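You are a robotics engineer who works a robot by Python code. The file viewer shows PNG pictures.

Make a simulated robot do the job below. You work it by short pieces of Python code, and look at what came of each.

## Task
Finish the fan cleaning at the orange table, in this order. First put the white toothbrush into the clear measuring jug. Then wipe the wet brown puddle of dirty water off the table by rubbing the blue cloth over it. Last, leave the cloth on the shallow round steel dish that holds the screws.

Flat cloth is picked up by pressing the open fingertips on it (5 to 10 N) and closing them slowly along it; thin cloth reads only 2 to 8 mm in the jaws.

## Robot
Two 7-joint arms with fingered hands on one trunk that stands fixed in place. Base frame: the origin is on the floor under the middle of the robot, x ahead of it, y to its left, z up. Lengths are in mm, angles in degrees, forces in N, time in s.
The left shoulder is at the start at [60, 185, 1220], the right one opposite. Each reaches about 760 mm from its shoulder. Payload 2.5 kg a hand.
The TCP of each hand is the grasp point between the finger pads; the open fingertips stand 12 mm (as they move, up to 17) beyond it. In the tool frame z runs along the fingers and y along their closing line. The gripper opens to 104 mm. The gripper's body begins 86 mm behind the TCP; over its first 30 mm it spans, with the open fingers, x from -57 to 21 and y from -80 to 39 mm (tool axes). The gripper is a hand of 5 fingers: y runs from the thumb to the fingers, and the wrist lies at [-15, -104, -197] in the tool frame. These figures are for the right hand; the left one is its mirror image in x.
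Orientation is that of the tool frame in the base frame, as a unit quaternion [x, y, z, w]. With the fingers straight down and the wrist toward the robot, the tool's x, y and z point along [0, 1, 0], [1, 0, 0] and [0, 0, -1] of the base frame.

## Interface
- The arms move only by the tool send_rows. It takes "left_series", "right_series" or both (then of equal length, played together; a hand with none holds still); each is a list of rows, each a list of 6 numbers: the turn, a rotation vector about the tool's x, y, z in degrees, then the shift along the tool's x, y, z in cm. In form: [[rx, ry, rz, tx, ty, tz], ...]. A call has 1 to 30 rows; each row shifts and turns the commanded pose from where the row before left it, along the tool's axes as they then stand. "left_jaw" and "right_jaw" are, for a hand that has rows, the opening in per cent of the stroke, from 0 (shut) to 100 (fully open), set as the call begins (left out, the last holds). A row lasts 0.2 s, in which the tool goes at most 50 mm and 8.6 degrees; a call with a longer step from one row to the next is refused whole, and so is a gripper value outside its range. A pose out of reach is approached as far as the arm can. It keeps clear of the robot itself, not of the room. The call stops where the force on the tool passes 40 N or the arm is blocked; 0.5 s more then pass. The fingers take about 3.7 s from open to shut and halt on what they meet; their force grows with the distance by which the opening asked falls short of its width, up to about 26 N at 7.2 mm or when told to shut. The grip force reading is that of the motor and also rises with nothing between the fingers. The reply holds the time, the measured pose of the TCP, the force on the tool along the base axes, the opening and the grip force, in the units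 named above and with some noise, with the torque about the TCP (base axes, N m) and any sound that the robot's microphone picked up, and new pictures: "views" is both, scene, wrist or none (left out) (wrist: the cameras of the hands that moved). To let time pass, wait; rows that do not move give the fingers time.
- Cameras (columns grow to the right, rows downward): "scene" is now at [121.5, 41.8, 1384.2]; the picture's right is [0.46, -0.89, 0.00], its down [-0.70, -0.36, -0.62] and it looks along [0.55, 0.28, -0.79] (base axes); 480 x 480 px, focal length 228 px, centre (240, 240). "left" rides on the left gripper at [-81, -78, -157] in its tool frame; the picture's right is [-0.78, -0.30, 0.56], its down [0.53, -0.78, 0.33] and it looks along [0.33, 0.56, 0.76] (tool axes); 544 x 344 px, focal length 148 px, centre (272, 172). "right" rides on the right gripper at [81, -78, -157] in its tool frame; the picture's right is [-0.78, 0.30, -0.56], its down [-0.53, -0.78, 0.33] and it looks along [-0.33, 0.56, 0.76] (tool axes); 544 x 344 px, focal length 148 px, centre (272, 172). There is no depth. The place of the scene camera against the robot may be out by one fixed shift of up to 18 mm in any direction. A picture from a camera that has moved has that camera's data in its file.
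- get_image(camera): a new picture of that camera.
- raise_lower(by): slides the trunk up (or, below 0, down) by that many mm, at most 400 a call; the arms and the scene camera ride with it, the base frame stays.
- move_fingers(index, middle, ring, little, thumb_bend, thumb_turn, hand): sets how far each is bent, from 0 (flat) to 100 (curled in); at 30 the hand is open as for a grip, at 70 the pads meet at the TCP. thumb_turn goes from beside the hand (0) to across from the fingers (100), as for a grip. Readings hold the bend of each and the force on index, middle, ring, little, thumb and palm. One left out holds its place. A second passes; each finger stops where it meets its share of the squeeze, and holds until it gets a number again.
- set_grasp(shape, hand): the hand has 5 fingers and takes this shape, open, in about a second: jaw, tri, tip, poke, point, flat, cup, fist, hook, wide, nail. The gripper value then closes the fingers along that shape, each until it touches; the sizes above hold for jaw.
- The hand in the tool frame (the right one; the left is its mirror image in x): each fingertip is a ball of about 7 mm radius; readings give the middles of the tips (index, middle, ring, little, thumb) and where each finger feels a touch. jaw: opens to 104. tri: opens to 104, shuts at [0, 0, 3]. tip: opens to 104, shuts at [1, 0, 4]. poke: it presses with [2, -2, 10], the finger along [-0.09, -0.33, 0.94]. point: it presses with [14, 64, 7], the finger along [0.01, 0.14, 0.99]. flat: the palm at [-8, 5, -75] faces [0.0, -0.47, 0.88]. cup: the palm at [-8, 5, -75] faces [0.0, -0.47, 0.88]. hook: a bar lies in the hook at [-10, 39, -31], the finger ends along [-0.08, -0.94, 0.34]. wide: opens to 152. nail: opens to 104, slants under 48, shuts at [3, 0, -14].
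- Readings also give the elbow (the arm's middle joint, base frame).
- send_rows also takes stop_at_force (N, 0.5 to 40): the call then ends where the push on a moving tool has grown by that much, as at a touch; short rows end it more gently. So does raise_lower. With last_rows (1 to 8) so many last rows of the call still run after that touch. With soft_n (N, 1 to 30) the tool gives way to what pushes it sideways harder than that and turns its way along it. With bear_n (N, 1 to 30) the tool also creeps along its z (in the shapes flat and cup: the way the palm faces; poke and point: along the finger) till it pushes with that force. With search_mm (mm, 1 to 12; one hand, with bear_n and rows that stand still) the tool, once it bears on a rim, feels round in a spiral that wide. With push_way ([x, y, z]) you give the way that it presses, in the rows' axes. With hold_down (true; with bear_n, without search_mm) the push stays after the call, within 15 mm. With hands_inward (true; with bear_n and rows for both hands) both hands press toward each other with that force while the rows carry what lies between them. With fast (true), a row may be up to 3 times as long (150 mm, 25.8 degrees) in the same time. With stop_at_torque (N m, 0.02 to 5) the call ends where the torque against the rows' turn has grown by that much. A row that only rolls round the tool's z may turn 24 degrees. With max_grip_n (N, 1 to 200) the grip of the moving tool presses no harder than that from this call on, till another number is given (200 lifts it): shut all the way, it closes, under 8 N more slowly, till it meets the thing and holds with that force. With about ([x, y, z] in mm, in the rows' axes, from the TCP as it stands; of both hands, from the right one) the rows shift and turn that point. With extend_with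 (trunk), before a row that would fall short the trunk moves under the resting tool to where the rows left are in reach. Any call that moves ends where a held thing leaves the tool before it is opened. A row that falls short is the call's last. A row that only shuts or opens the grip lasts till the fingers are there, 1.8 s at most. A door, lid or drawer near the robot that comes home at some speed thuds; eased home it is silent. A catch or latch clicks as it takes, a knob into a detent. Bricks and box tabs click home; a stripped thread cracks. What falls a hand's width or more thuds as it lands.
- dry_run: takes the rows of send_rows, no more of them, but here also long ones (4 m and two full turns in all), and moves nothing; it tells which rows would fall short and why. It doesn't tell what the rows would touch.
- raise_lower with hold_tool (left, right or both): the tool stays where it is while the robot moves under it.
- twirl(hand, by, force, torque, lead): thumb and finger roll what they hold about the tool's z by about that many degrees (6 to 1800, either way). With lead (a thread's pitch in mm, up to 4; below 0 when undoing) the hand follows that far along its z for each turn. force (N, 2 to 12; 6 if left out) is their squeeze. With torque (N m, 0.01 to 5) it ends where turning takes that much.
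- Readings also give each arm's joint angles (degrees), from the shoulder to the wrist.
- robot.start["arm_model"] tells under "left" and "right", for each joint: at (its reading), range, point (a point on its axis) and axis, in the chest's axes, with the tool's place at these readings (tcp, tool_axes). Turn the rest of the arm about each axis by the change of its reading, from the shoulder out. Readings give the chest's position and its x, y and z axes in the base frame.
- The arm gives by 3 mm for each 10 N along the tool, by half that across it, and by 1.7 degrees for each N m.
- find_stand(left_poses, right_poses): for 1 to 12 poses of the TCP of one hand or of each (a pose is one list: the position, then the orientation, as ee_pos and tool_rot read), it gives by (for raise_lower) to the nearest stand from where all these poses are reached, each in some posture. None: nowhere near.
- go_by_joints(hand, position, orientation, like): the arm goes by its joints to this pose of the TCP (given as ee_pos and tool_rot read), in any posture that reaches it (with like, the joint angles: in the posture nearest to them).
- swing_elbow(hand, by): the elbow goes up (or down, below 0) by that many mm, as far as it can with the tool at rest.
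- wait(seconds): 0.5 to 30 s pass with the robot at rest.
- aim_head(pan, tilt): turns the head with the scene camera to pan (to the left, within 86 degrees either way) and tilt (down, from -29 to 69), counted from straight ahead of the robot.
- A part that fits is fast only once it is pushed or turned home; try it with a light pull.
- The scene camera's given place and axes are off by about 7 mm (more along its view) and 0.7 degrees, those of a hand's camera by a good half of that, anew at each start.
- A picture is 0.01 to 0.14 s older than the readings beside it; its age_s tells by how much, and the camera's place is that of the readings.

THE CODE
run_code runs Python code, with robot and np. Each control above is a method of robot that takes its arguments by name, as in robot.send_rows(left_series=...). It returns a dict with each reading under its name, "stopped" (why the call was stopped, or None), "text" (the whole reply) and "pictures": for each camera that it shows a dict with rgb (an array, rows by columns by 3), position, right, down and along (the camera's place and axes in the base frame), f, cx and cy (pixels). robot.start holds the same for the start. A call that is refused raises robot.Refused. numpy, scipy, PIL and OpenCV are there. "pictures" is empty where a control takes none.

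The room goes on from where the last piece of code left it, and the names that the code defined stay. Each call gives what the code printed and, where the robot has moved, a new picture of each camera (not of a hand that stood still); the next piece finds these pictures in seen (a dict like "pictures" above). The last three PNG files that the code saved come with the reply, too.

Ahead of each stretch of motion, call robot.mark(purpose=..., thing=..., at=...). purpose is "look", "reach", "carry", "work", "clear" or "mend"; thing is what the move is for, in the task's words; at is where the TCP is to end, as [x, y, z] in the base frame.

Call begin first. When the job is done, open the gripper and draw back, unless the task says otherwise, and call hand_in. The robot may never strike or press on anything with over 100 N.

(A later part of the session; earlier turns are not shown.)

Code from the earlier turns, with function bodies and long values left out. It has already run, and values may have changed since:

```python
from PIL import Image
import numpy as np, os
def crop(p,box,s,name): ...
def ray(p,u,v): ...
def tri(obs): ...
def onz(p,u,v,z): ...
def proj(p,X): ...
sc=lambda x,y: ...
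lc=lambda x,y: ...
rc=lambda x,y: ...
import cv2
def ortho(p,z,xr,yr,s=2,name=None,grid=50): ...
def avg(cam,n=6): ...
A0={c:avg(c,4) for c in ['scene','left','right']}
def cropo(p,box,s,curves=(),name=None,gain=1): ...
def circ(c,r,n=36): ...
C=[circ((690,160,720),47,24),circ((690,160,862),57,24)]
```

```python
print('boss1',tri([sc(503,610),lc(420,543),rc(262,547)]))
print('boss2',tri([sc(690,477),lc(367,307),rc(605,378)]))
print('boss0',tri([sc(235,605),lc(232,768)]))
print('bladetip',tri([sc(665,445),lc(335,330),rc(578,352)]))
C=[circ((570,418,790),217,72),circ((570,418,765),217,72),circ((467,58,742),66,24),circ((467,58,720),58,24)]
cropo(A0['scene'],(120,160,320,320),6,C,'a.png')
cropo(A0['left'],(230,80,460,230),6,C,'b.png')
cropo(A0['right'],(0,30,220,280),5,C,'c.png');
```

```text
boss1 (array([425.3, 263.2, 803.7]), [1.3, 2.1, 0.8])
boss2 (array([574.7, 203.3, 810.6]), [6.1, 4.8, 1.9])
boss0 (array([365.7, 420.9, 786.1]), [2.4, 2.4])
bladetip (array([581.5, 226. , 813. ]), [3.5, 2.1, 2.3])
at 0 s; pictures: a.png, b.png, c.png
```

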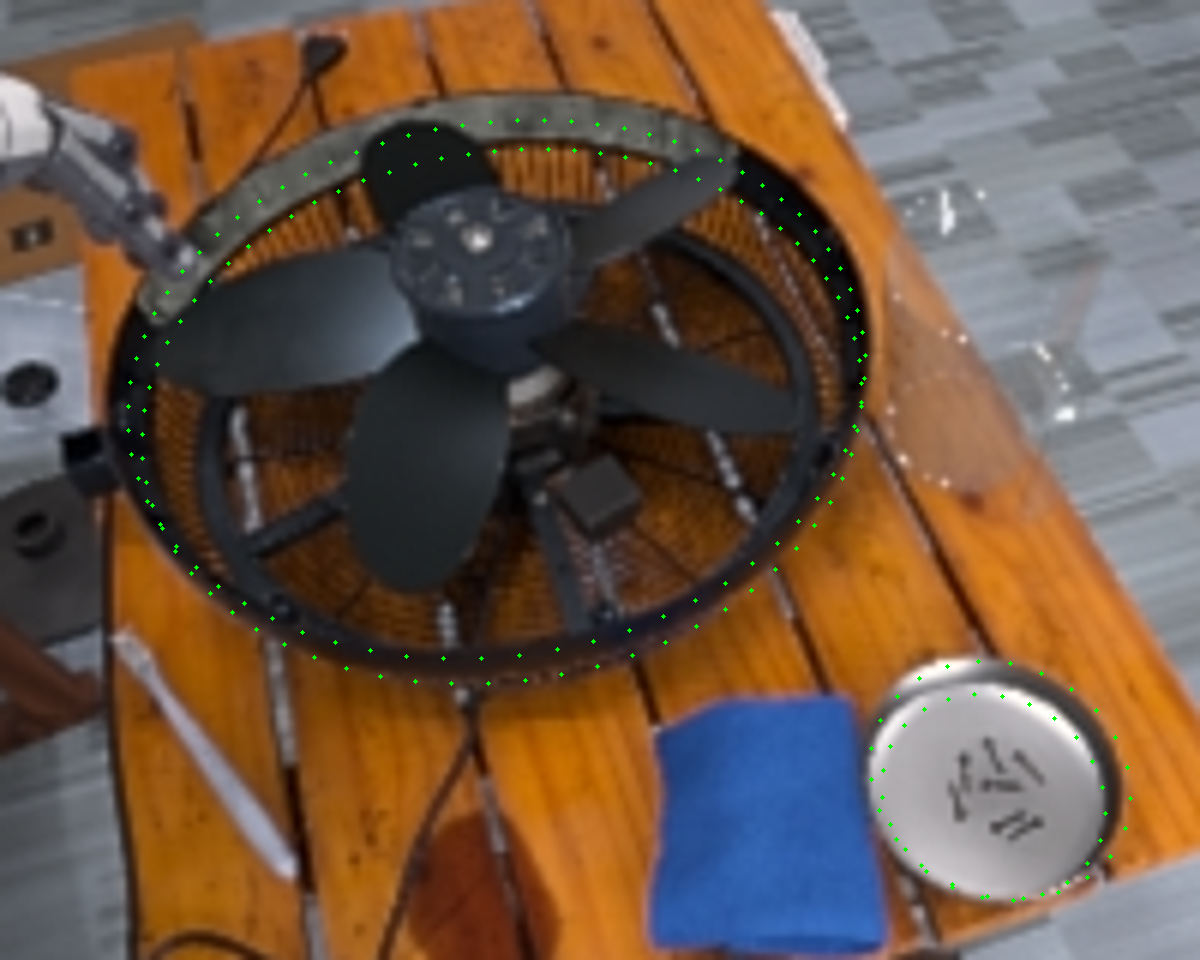

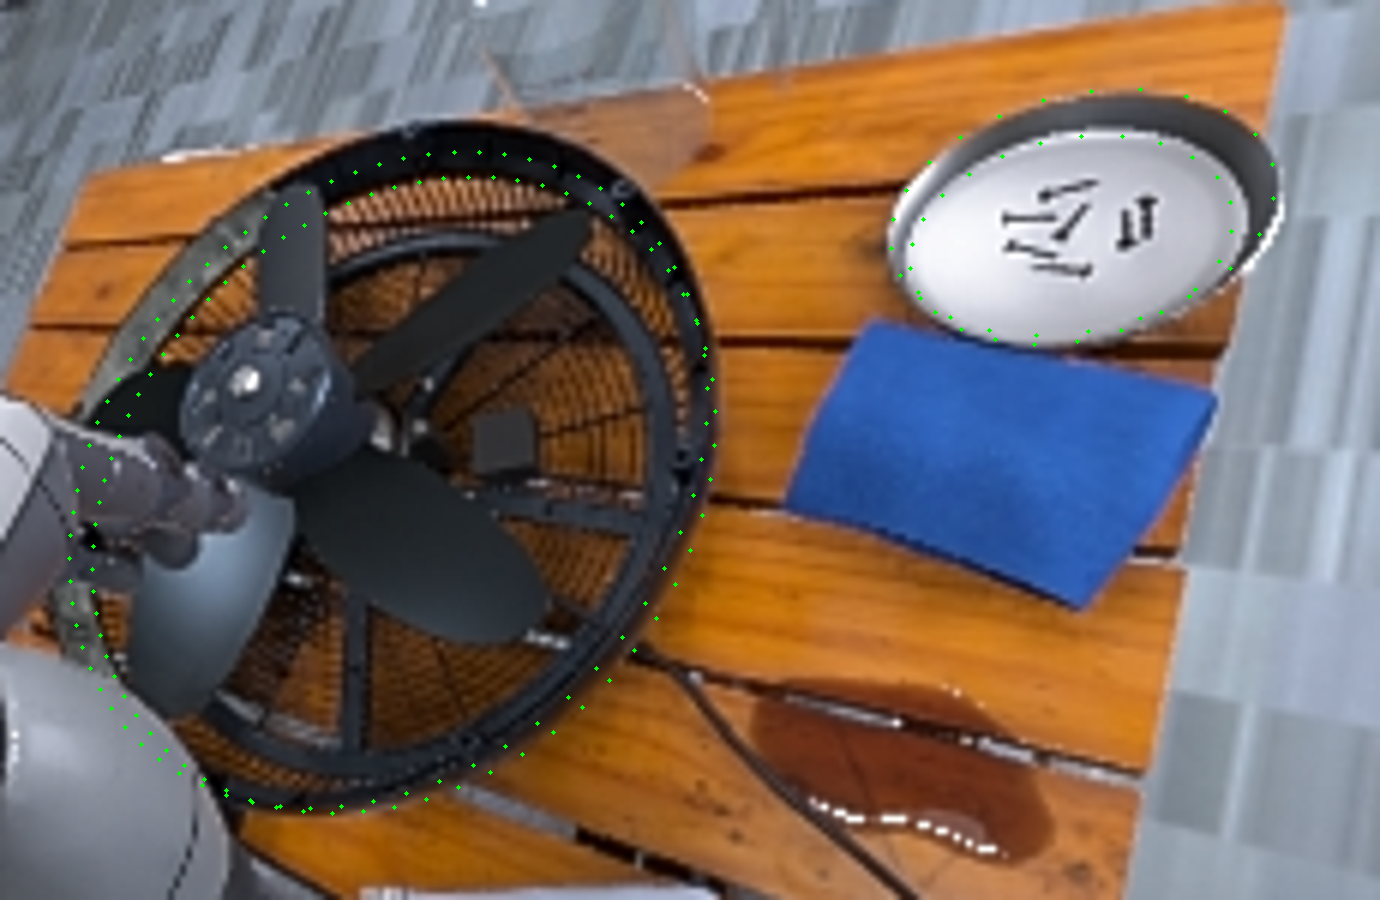

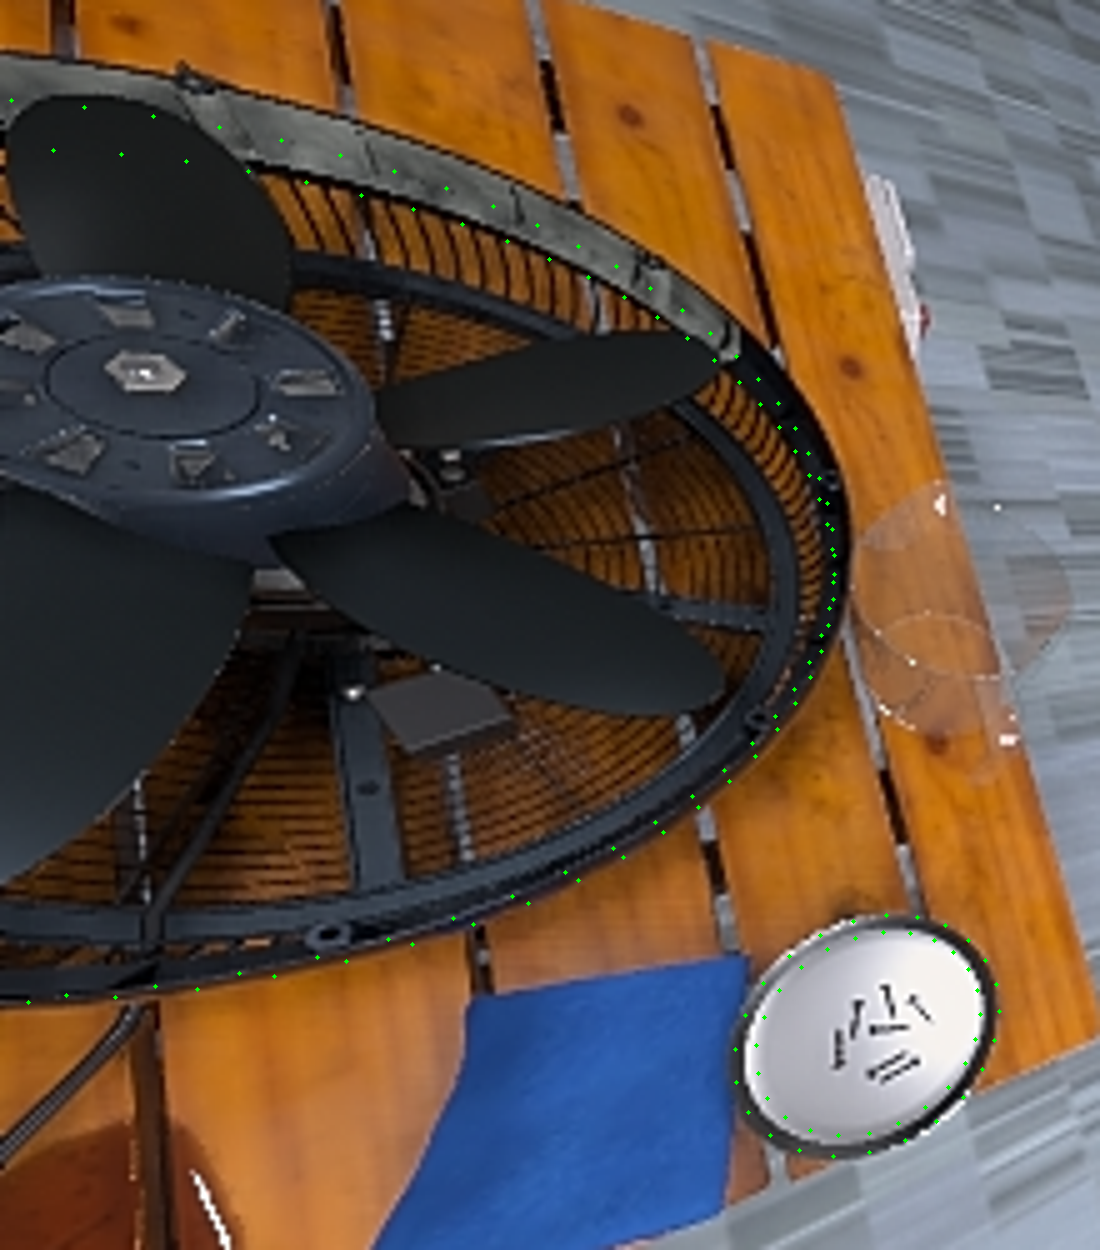

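```python
from scipy.spatial.transform import Rotation as Rot, Slerp, RotationSpline
from scipy.interpolate import PchipInterpolator
R0=Rot.from_matrix(np.array([[0,1,0],[1,0,0],[0,0,-1]],float).T)
def ori(yaw=0,tilt=0,lean=0):
    # yaw about base z; tilt>0 lowers tool +x; lean>0 swings wrist back
    return Rot.from_euler('z',yaw,degrees=True)*R0*Rot.from_euler('y',-tilt,degrees=True)*Rot.from_euler('x',-lean,degrees=True)
last=robot.start
def pose(r=None,h='left'):
    r=r or last
    return np.array(r[h+'_ee_pos'],float),Rot.from_quat(r[h+'_tool_rot'])
def torows(p,R,L):
    rows=[]
    for q,Q in L:
        rows.append([float(v) for v in np.r_[(R.inv()*Q).as_rotvec(degrees=True),R.inv().apply(np.asarray(q,float)-p)/10]])
        p,R=np.asarray(q,float),Q
    return rows
def path(W,start=None,step=35,astep=6.5,ease=True):
    p,R=start or pose()
    Ps=np.array([p]+[np.asarray(w[0],float) for w in W]);Rs=Rot.concatenate([R]+[w[1] for w in W])
    d=[max(np.linalg.norm(Ps[i+1]-Ps[i])/step,np.degrees((Rs[i].inv()*Rs[i+1]).magnitude())/astep,1e-3) for i in range(len(W))]
    t=np.r_[0,np.cumsum(d)];f=PchipInterpolator(t,Ps);g=Slerp(t,Rs)
    n=int(np.ceil(t[-1]+(2 if ease else 0)));n=max(n,1)
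    w=np.ones(n)
    if ease: w=np.minimum(1,np.minimum(np.arange(1,n+1),np.arange(n,0,-1))/3)
    s=np.minimum(np.cumsum(w)/w.sum()*t[-1],t[-1])
    L=[(f(x),g(x)) for x in s]
    return torows(p,R,L),L
def show(r,h='left'):
    global last
    last=r
    print('stopped',r['stopped'],'t',r.get('time_s'))
    for k in ['ee_pos','tool_rot','contact_force','moment','gripper_width','gripper_force','finger forces','fingertips','joint angles']:
        print(' ',k,r.get(h+'_'+k))
    ex=[l for l in r['text'].split('\n') if not l.startswith(('left_','right_','time_s','trunk','chest','head')) or 'touch' in l]
    print(ex)
print(ori(-40,65).as_matrix().T.round(2))
Rg=ori(-21.5,0,2)
rows,L=path([((277,390,800),Rg)])
print(len(rows));print(robot.dry_run(left_series=rows)['text'])
for yaw in(-25,-35,-45,-55):
  for tilt in (65,75):
    Rj=ori(yaw,tilt);zz=Rj.apply([0,0,1]);hh=zz[:2]/np.linalg.norm(zz[:2]);pj=np.r_[np.array([688,158])+25*hh,912]
    W=[((277,390,729),Rg),((277,390,880),Rg),((480,300,1010),ori(-30,30)),(pj+[0,0,125],Rj),(pj,Rj)]
    r=robot.dry_run(left_series=torows(*pose(),W));print(yaw,tilt,pj.round(),r['text'][:500])
```

```text
[[ 0.27  0.32 -0.91]
 [ 0.77 -0.64  0.  ]
 [-0.58 -0.69 -0.42]]
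10
every row is in reach
left fingertips at the last pose, as now bent (base frame): [[328.0, 363.0, 800.0], [336.0, 378.0, 799.0], [343.0, 394.0, 803.0], [345.0, 409.0, 822.0], [222.0, 411.0, 796.0]]
-25 65 [677. 135. 912.] left hand would fall short: row 4, 5 (row 4: the arm is stretched; short by 154.0 mm and 22.0 degrees; no clear posture reaches the last pose from here; with extend_with the robot looks for a place from which the rows are in reach)
left fingertips at the last pose, as now bent (base frame): [[727.0, 106.0, 918.0], [731.0, 111.0, 902.0], [736.0, 121.0, 888.0], [744.0, 143.0, 882.0], [623.0, 159.0, 912.0]]
-25 75 [677. 135. 912.] left hand would fall short: row 4, 5 (row 4: the arm is stretched; short by 166.0 mm and 30.0 degrees; no clear posture reaches the last pose from here; with extend_with the robot looks for a place from which the rows are in reach)
left fingertips at the last pose, as now bent (base frame): [[728.0, 107.0, 918.0], [730.0, 109.0, 902.0], [734.0, 116.0, 886.0], [741.0, 138.0, 877.0], [623.0, 158.0, 913.0]]
-35 65 [674. 138. 912.] left hand would fall short: row 4, 5 (row 4: the arm is stretched; short by 167.0 mm and 24.0 degrees; no clear posture reaches the last pose from here; with extend_with the robot looks for a place from which the rows are in reach)
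left fingertips at the last pose, as now bent (base frame): [[718.0, 100.0, 918.0], [722.0, 104.0, 902.0], [729.0, 113.0, 888.0], [740.0, 134.0, 882.0], [624.0, 170.0, 912.0]]
-35 75 [674. 138. 912.] left hand would fall short: row 4, 5 (row 4: the arm is stretched; short by 178.0 mm and 31.0 degrees; no clear posture reaches the last pose from here; with extend_with the robot looks for a place from which the rows are in reach)
left fingertips at the last pose, as now bent (base frame): [[718.0, 100.0, 918.0], [721.0, 103.0, 902.0], [727.0, 109.0, 886.0], [737.0, 129.0, 877.0], [624.0, 170.0, 913.0]]
-45 65 [670. 140. 912.] left hand would fall short: row 4, 5 (row 4: the arm is stretched; short by 176.0 mm and 27.0 degrees; no clear posture reaches the last pose from here; with extend_with the robot looks for a place from which the rows are in reach)
left fingertips at the last pose, as now bent (base frame): [[707.0, 96.0, 918.0], [712.0, 99.0, 902.0], [721.0, 106.0, 888.0], [735.0, 125.0, 882.0], [627.0, 181.0, 912.0]]
-45 75 [670. 140. 912.] left hand would fall short: row 4, 5 (row 4: the arm is stretched; short by 183.0 mm and 35.0 degrees; no clear posture reaches the last pose from here; with extend_with the robot looks for a place from which the rows are in reach)
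left fingertips at the last pose, as now bent (base frame): [[708.0, 96.0, 918.0], [711.0, 98.0, 902.0], [718.0, 103.0, 886.0], [731.0, 121.0, 877.0], [627.0, 181.0, 913.0]]
-55 65 [668. 144. 912.] left hand would fall short: row 4, 5 (row 4: the arm is stretched; short by 180.0 mm and 32.0 degrees; no clear posture reaches the last pose from here; with extend_with the robot looks for a place from which the rows are in reach)
left fingertips at the last pose, as now bent (base frame): [[696.0, 93.0, 918.0], [702.0, 96.0, 902.0], [711.0, 101.0, 888.0], [729.0, 117.0, 883.0], [632.0, 191.0, 912.0]]
-55 75 [668. 144. 912.] left hand would fall short: row 4, 5 (row 4: the arm is stretched; short by 188.0 mm and 39.0 degrees; no clear posture reaches the last pose from here; with extend_with the robot looks for a place from which the rows are in reach)
left fingertips at the last pose, as now bent (base frame): [[697.0, 93.0, 919.0], [700.0, 95.0, 902.0], [707.0, 98.0, 886.0], [724.0, 114.0, 877.0], [632.0, 191.0, 913.0]]
at 0 s; pictures: scene
```

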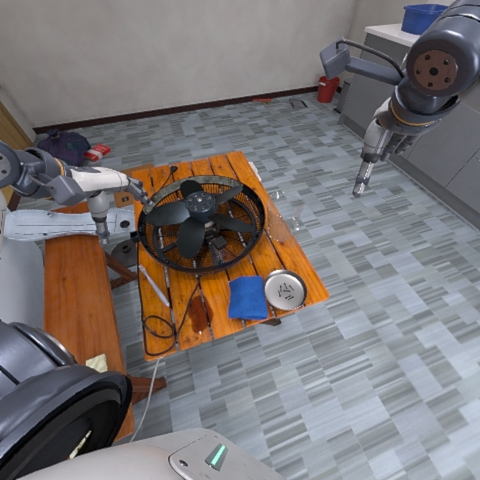

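```python
for yaw in(45,55,65,75):
  for tilt in (62,72):
    Rj=ori(yaw,tilt);zz=Rj.apply([0,0,1]);hh=zz[:2]/np.linalg.norm(zz[:2]);pj=np.r_[np.array([688,158])+25*hh,912]
    W=[((277,390,729),Rg),((277,390,880),Rg),((480,300,1010),ori(15,30)),(pj+[0,0,125],Rj),(pj,Rj)]
    r=robot.dry_run(left_series=torows(*pose(),W));w=pj+Rj.apply([15,-104,-197]);print(yaw,tilt,pj.round(),'wrist',w.round(),np.linalg.norm(w-[60,185,1220]).round(),'cam',(pj+Rj.apply([-81,-78,-157])).round(),r['text'][:200])
W=[((300,390,880),Rg),((392,152,850),ori(30)),((392,152,730),ori(30)),((290,260,735),ori(30)),((240,235,735),ori(30)),((467,60,830),ori(30)),((467,60,760),ori(30))]
print(robot.dry_run(left_series=torows(*pose(),W))['text'])
```

```text
45 62 [706. 140. 912.] wrist [504. 195. 991.] 500.0 cam [ 579.  156. 1057.] every row is in reach
left fingertips at the last pose, as now bent (base frame): [[750.0, 177.0, 917.0], [746.0, 183.0, 902.0], [738.0, 192.0, 889.0], [720.0, 207.0, 884.0], [665.0, 97.0, 912.0]]
45 72 [706. 140. 912.] wrist [496. 203. 959.] 509.0 cam [ 563.  173. 1038.] every row is in reach
left fingertips at the last pose, as now bent (base frame): [[750.0, 178.0, 918.0], [747.0, 182.0, 902.0], [742.0, 189.0, 887.0], [723.0, 203.0, 878.0], [665.0, 97.0, 913.0]]
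55 62 [708. 144. 912.] wrist [501. 162. 991.] 497.0 cam [ 581.  137. 1057.] every row is in reach
left fingertips at the last pose, as now bent (base frame): [[746.0, 188.0, 917.0], [741.0, 193.0, 902.0], [732.0, 200.0, 889.0], [711.0, 211.0, 884.0], [676.0, 94.0, 912.0]]
55 72 [708. 144. 912.] wrist [492. 169. 959.] 505.0 cam [ 562.  151. 1038.] every row is in reach
left fingertips at the last pose, as now bent (base frame): [[745.0, 188.0, 918.0], [742.0, 192.0, 902.0], [735.0, 198.0, 887.0], [715.0, 208.0, 878.0], [676.0, 94.0, 913.0]]
65 62 [711. 147. 912.] wrist [503. 130. 991.] 501.0 cam [ 587.  119. 1057.] every row is in reach
left fingertips at the last pose, as now bent (base frame): [[740.0, 198.0, 917.0], [734.0, 201.0, 902.0], [724.0, 207.0, 889.0], [701.0, 215.0, 884.0], [687.0, 93.0, 912.0]]
65 72 [711. 147. 912.] wrist [493. 134. 959.] 508.0 cam [ 565.  129. 1038.] every row is in reach
left fingertips at the last pose, as now bent (base frame): [[739.0, 198.0, 918.0], [736.0, 201.0, 902.0], [728.0, 205.0, 887.0], [706.0, 212.0, 878.0], [687.0, 93.0, 913.0]]
75 62 [712. 152. 912.] wrist [510.  98. 991.] 513.0 cam [ 595.  102. 1057.] every row is in reach
left fingertips at the last pose, as now bent (base frame): [[732.0, 206.0, 917.0], [725.0, 209.0, 902.0], [715.0, 213.0, 889.0], [691.0, 216.0, 884.0], [698.0, 94.0, 912.0]]
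75 72 [712. 152. 912.] wrist [500. 101. 959.] 518.0 cam [ 572.  108. 1038.] every row is in reach
left fingertips at the last pose, as now bent (base frame): [[731.0, 206.0, 918.0], [727.0, 208.0, 902.0], [719.0, 212.0, 887.0], [696.0, 215.0, 878.0], [698.0, 94.0, 913.0]]
every row is in reach
left fingertips at the last pose, as now bent (base frame): [[520.0, 83.0, 758.0], [512.0, 99.0, 757.0], [505.0, 114.0, 761.0], [495.0, 125.0, 780.0], [416.0, 30.0, 759.0]]
at 0 s; pictures: scene
```

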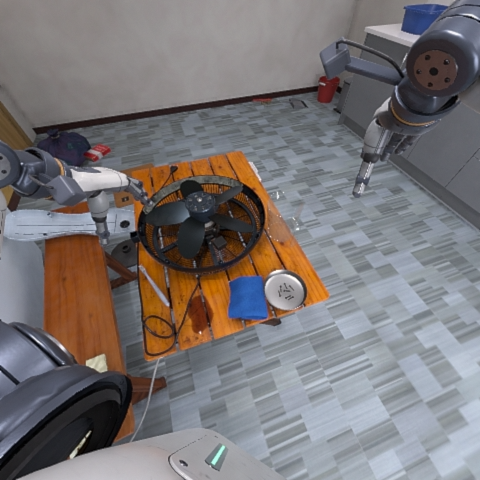

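```python
robot.mark(purpose='reach',thing='white toothbrush',at=[276,388,729])
r=robot.set_grasp(shape='tri',hand='left');show(r)
rows,L=path([((276,388,835),Rg)],step=35)
r=robot.send_rows(left_series=rows,left_jaw=36);show(r);print(Rg.as_quat())
A1={c:avg(c,3) for c in ['scene','left']}
cropo(A1['left'],(180,80,480,344),4,[[(264,357,722),(334,533,722),(276,388,722)]],'a.png');
ortho(A1['left'],722,(200,400),(200,570),3.5,'b.png',grid=20);
```

```text
stopped None t 0.9
  ee_pos [303.6, 383.3, 1059.4]
  tool_rot [0.707, 0.707, 0.0, -0.001]
  contact_force [-0.4, 0.3, 0.3]
  moment [0.0, 0.01, 0.01]
  gripper_width 101.8
  gripper_force 0.1
  finger forces [0.0, 0.1, 0.0, 0.0, 0.1, 0.0]
  fingertips [[-9.1, 57.7, 3.1], [8.0, 59.7, 4.2], [25.3, -7.9, -50.3], [37.1, -7.5, -56.2], [-0.4, -58.8, 1.7]]
  joint angles [-18.5, 50.7, 58.7, 130.8, 71.8, -101.2, 5.7]
[]
stopped None t 3.2
  ee_pos [275.1, 388.9, 836.6]
  tool_rot [0.826, 0.564, 0.01, 0.014]
  contact_force [-0.1, -0.3, 0.4]
  moment [-0.03, 0.03, 0.03]
  gripper_width 37.1
  gripper_force 0.0
  finger forces [0.0, 0.1, 0.0, 0.1, 0.0, 0.1]
  fingertips [[-9.7, 25.5, 4.2], [10.0, 24.7, 4.0], [24.9, -6.8, -55.5], [36.2, -8.0, -61.0], [-0.1, -26.3, 3.1]]
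  joint angles [-30.1, 25.1, 43.8, 108.7, 67.9, -72.9, -51.2]
["left joints allow a turn about the tool's z of: [170.0, -60.0]"]
[0.82646386 0.56271921 0.0098223  0.01442598]
at 3 s; pictures: scene, left, a.png, b.png
```

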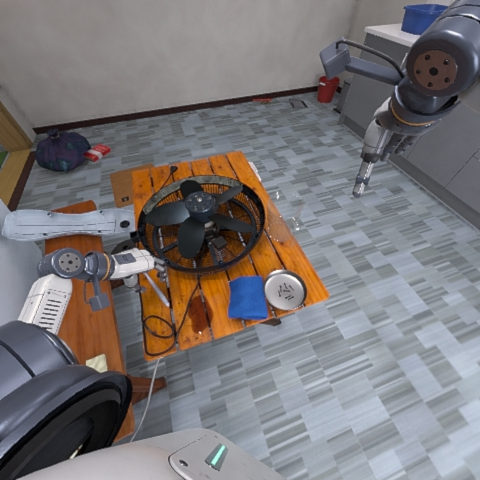

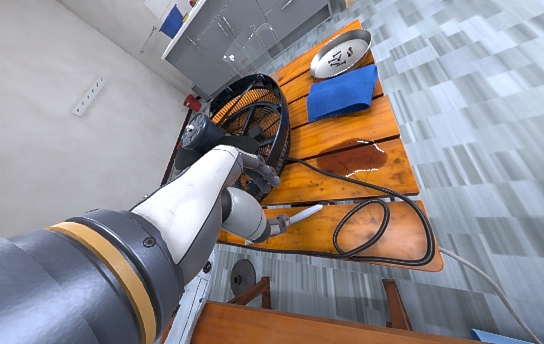

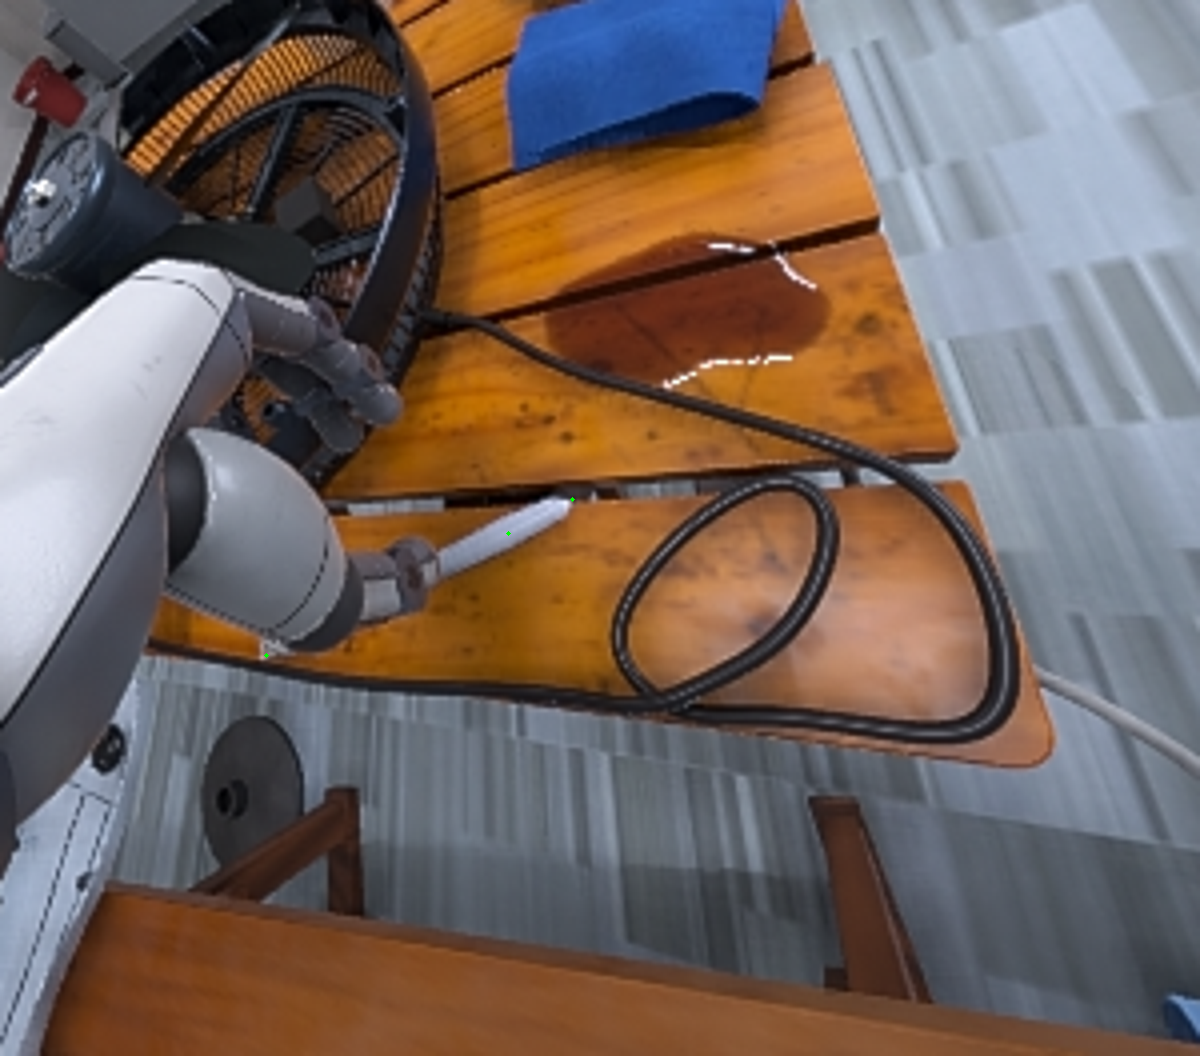

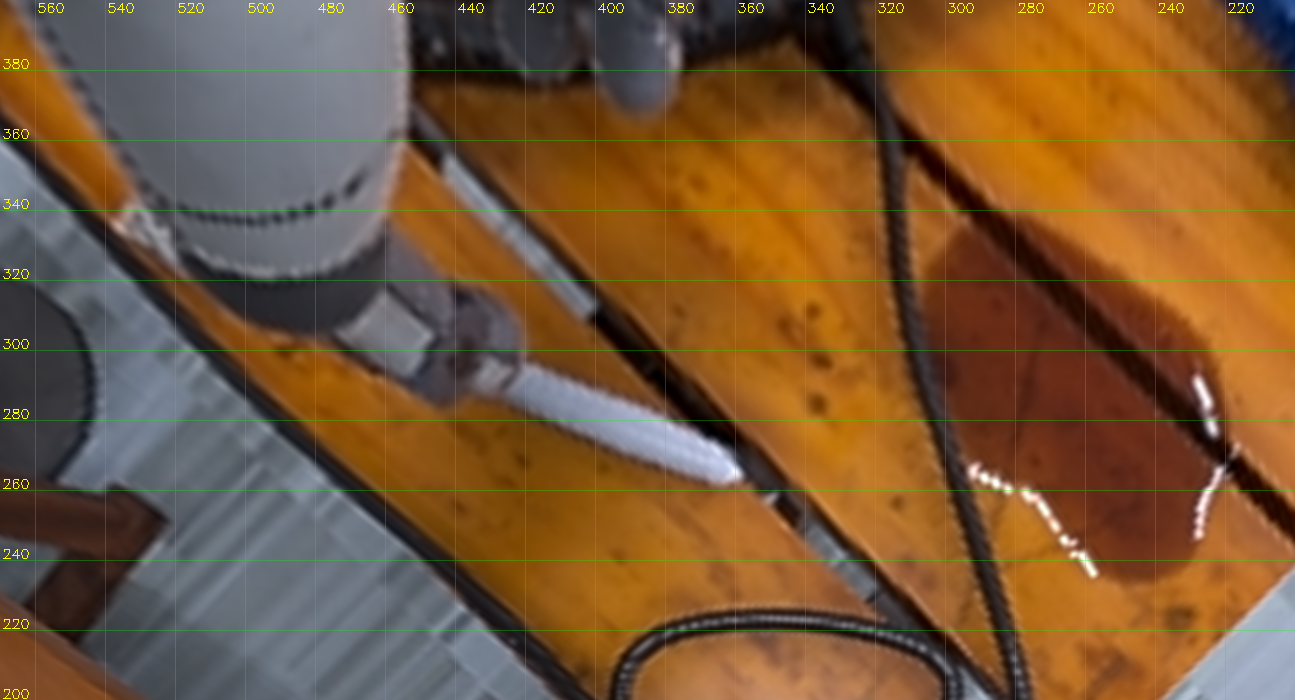

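```python
cropo(A1['left'],(210,10,400,140),7,[circ((688,158,862),59,24),circ((467,60,742),66,24)],'c.png');
robot.mark(purpose='reach',thing='white toothbrush',at=[277.5,391.5,731])
cmd=(np.array([276,388,835.]),Rg)
rows,L=path([((277.5,391.5,742),Rg)],start=cmd,step=28)
r=robot.send_rows(left_series=rows);show(r)
if not r['stopped']:
    rows=torows(*L[-1],[((277.5,391.5,742-2*i),Rg) for i in range(1,11)])
    r=robot.send_rows(left_series=rows,stop_at_force=2.5);show(r)
A2={c:avg(c,3) for c in ['left']}
cropo(A2['left'],(230,130,350,270),8,[],'a.png');
```

```text
stopped None t 4.8
  ee_pos [278.2, 391.1, 742.3]
  tool_rot [0.826, 0.564, 0.01, 0.014]
  contact_force [0.2, -0.5, -0.4]
  moment [-0.01, -0.02, 0.01]
  gripper_width 37.1
  gripper_force 0.0
  finger forces [0.1, 0.0, 0.1, 0.0, 0.1, 0.1]
  fingertips [[-9.7, 25.5, 4.2], [10.0, 24.7, 4.0], [25.0, -6.3, -56.3], [36.2, -8.0, -61.0], [-0.1, -26.3, 3.1]]
  joint angles [-24.5, 21.7, 35.9, 90.0, 66.9, -62.1, -66.1]
["left joints allow a turn about the tool's z of: [150.0, -50.0]"]
stopped stopped in row 7 (left hand): the force on the tool changed by as much as was asked; the commanded pose now lies on the row's line, as far along as the tool got t 6.7
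  ee_pos [276.7, 391.0, 733.5]
  tool_rot [0.826, 0.564, 0.009, 0.014]
  contact_force [-0.4, -0.2, 0.6]
  moment [-0.01, 0.04, 0.02]
  gripper_width 37.3
  gripper_force 0.1
  finger forces [0.1, 0.0, 0.1, 0.1, 0.4, 0.0]
  fingertips [[-9.7, 25.5, 4.2], [10.0, 24.7, 4.0], [25.0, -6.3, -56.3], [36.2, -8.0, -61.0], [-0.1, -26.3, 3.1]]
  joint angles [-23.8, 21.6, 35.3, 87.8, 67.2, -61.1, -67.8]
['left_touch: [-, -, -, -, [-4.0, -29.5, 12.1]]', "left joints allow a turn about the tool's z of: [150.0, -50.0]", "stopped in row 7 (left hand): the force on the tool changed by as much as was asked; the commanded pose now lies on the row's line, as far along as the tool got"]
at 7 s; pictures: scene, left, c.png, a.png
```

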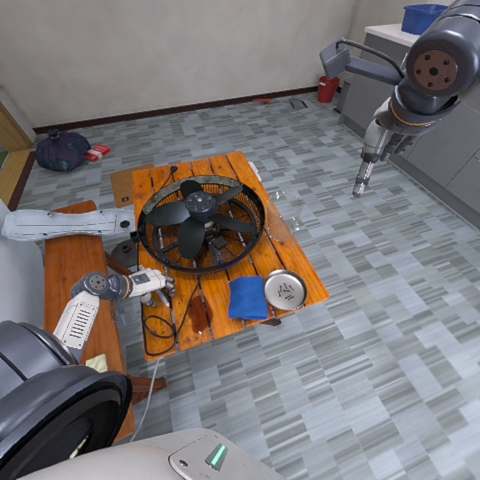

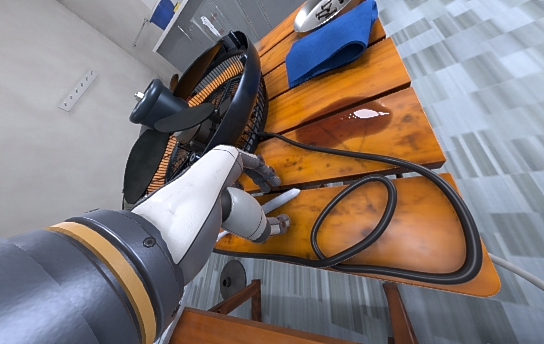

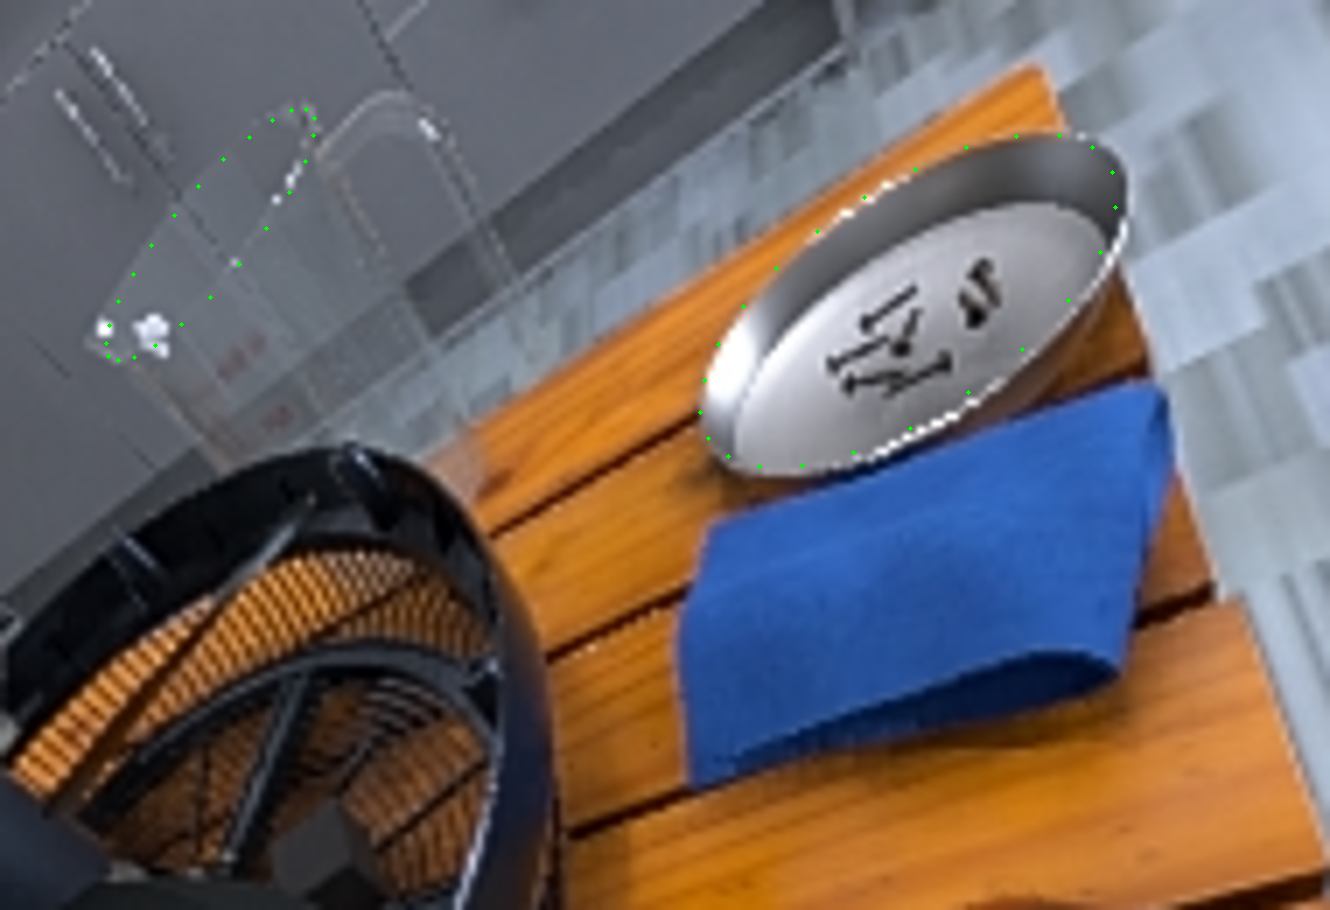

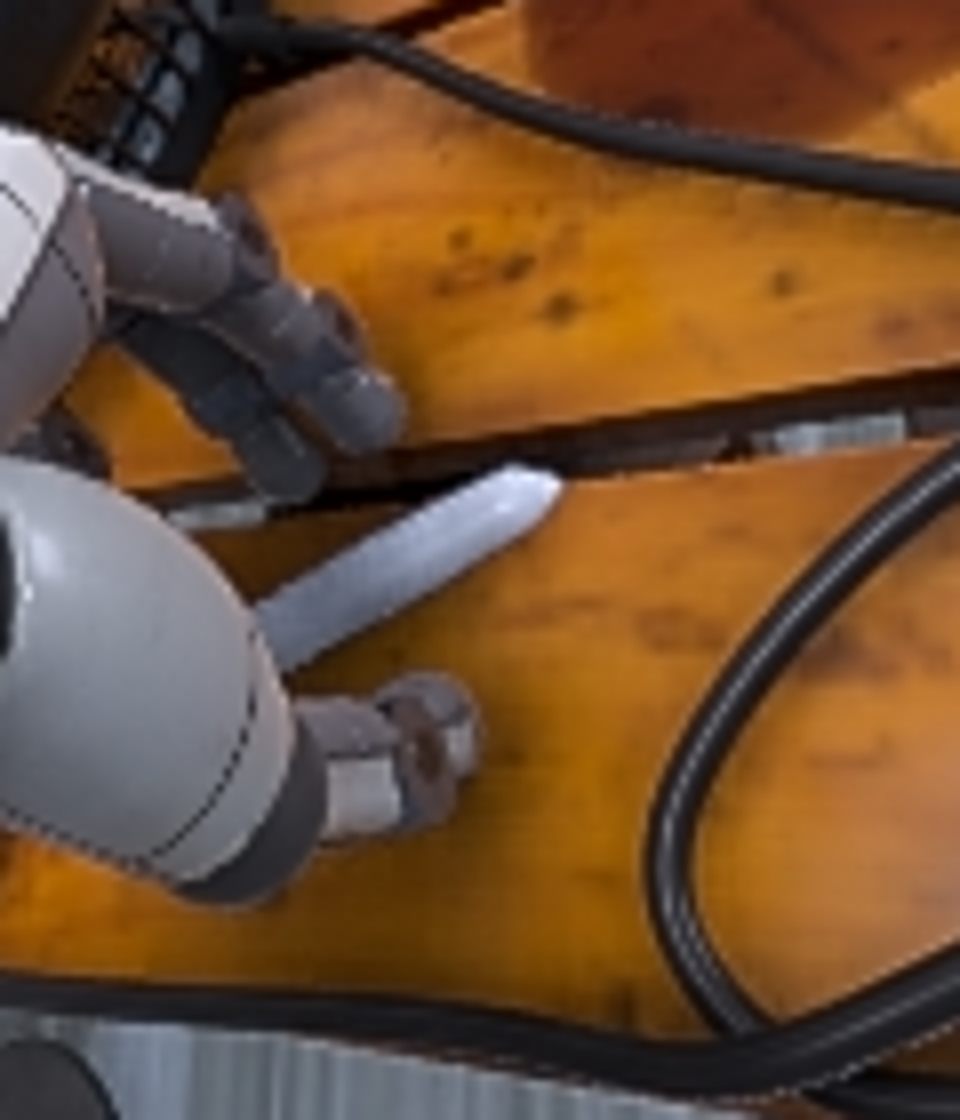

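```python
Rg0=ori(-21.5,0,0)
rows=torows(*pose(),[((277,391,732.4),Rg0)])+[[0]*6]*7
r=robot.send_rows(left_series=rows,left_jaw=0,max_grip_n=12);show(r)
A3={c:avg(c,3) for c in ['left']}
cropo(A3['left'],(230,130,350,270),8,[],'a.png');
```

```text
stopped None t 8.7
  ee_pos [274.8, 391.4, 731.8]
  tool_rot [0.827, 0.562, 0.003, 0.001]
  contact_force [-1.1, 0.4, 1.7]
  moment [0.04, 0.01, 0.01]
  gripper_width 8.3
  gripper_force 11.8
  finger forces [5.6, 5.2, 0.1, 0.1, 12.1, 0.1]
  fingertips [[-8.4, 9.5, 3.2], [9.1, 9.5, 3.4], [24.9, -7.3, -58.6], [35.3, -7.8, -64.9], [-0.4, -11.5, 2.9]]
  joint angles [-23.8, 22.1, 34.5, 88.3, 65.2, -61.3, -66.1]
['left_touch: [[-7.9, 5.2, 2.8], [9.2, 4.9, 4.0], -, -, [-0.5, -7.5, 5.1]]', "left joints allow a turn about the tool's z of: [150.0, -50.0]"]
at 9 s; pictures: scene, left, a.png
```

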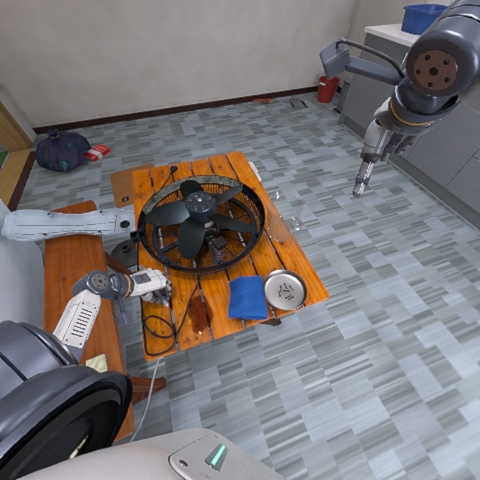

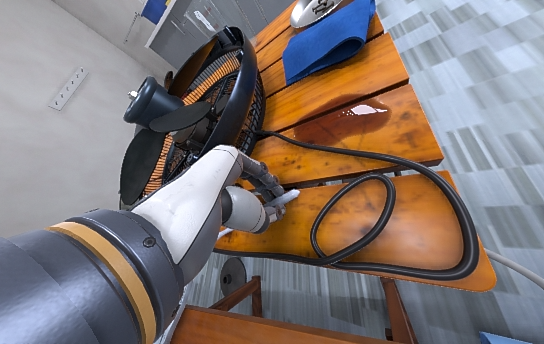

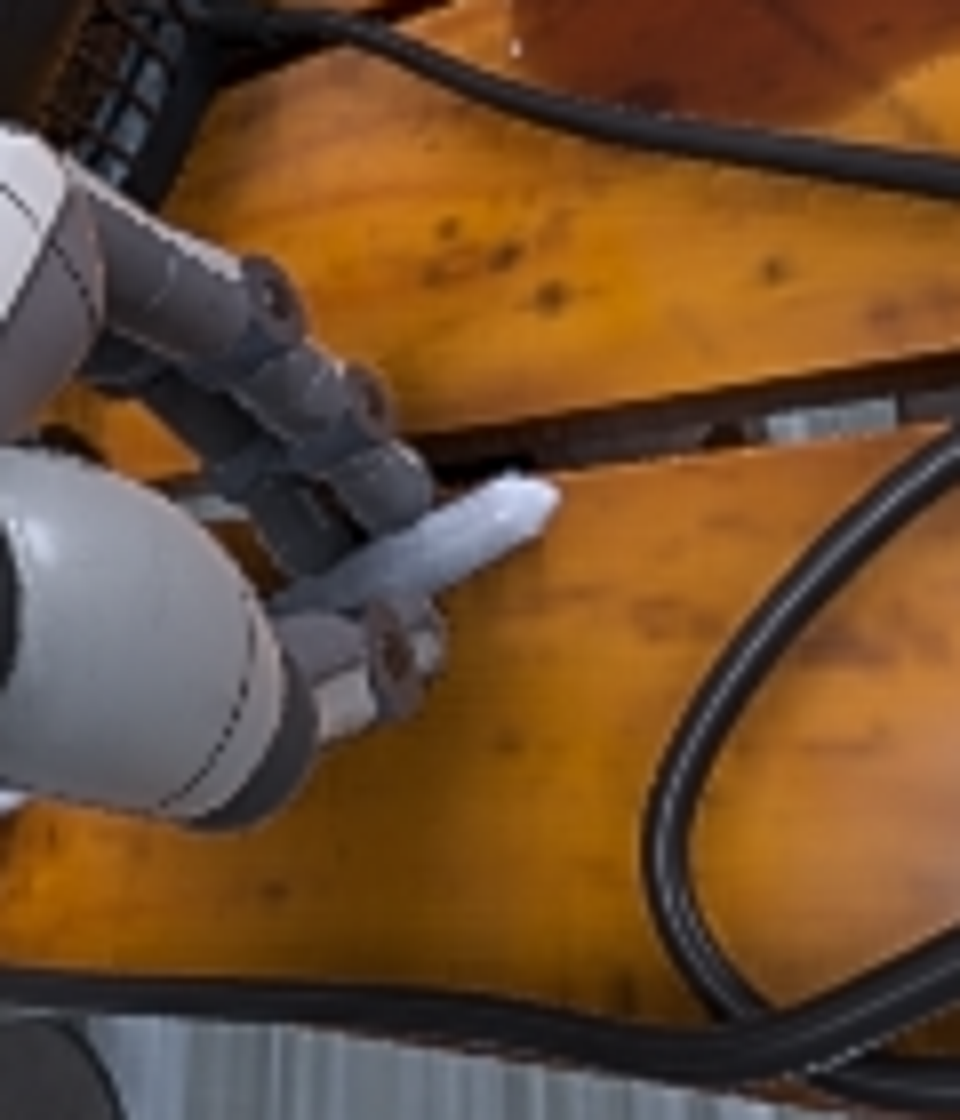

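```python
robot.mark(purpose='carry',thing='white toothbrush',at=[706,145,910])
rows,L=path([((274,390,790),Rg0),((278,378,870),ori(-18,3))],step=26)
r=robot.send_rows(left_series=rows);show(r)
A4={c:avg(c,3) for c in ['scene','left']}
p,R=pose();B=[p+R.apply([x,-1,5]) for x in (-33,0,40,80,120,157)]
cropo(A4['left'],(180,130,350,270),7,[B],'a.png');
cropo(A4['scene'],(70,220,200,330),8,[B],'b.png');
```

```text
stopped None t 10.7
  ee_pos [280.0, 379.4, 871.8]
  tool_rot [0.808, 0.589, -0.022, 0.014]
  contact_force [1.1, -0.4, -0.8]
  moment [0.02, -0.01, 0.05]
  gripper_width 7.4
  gripper_force 11.4
  finger forces [5.9, 4.8, 0.1, 0.1, 10.6, 0.1]
  fingertips [[-9.7, 9.2, 3.5], [9.1, 9.5, 3.4], [24.5, -4.7, -65.4], [36.7, -6.0, -70.2], [-0.4, -11.5, 2.9]]
  joint angles [-30.1, 28.9, 44.9, 114.9, 67.5, -77.9, -38.0]
['left_touch: [[-9.0, 5.8, 3.6], [8.9, 5.9, 3.8], -, -, [-1.3, -7.1, 3.8]]', "left joints allow a turn about the tool's z of: [170.0, -140.0]"]
at 11 s; pictures: scene, left, a.png, b.png
```

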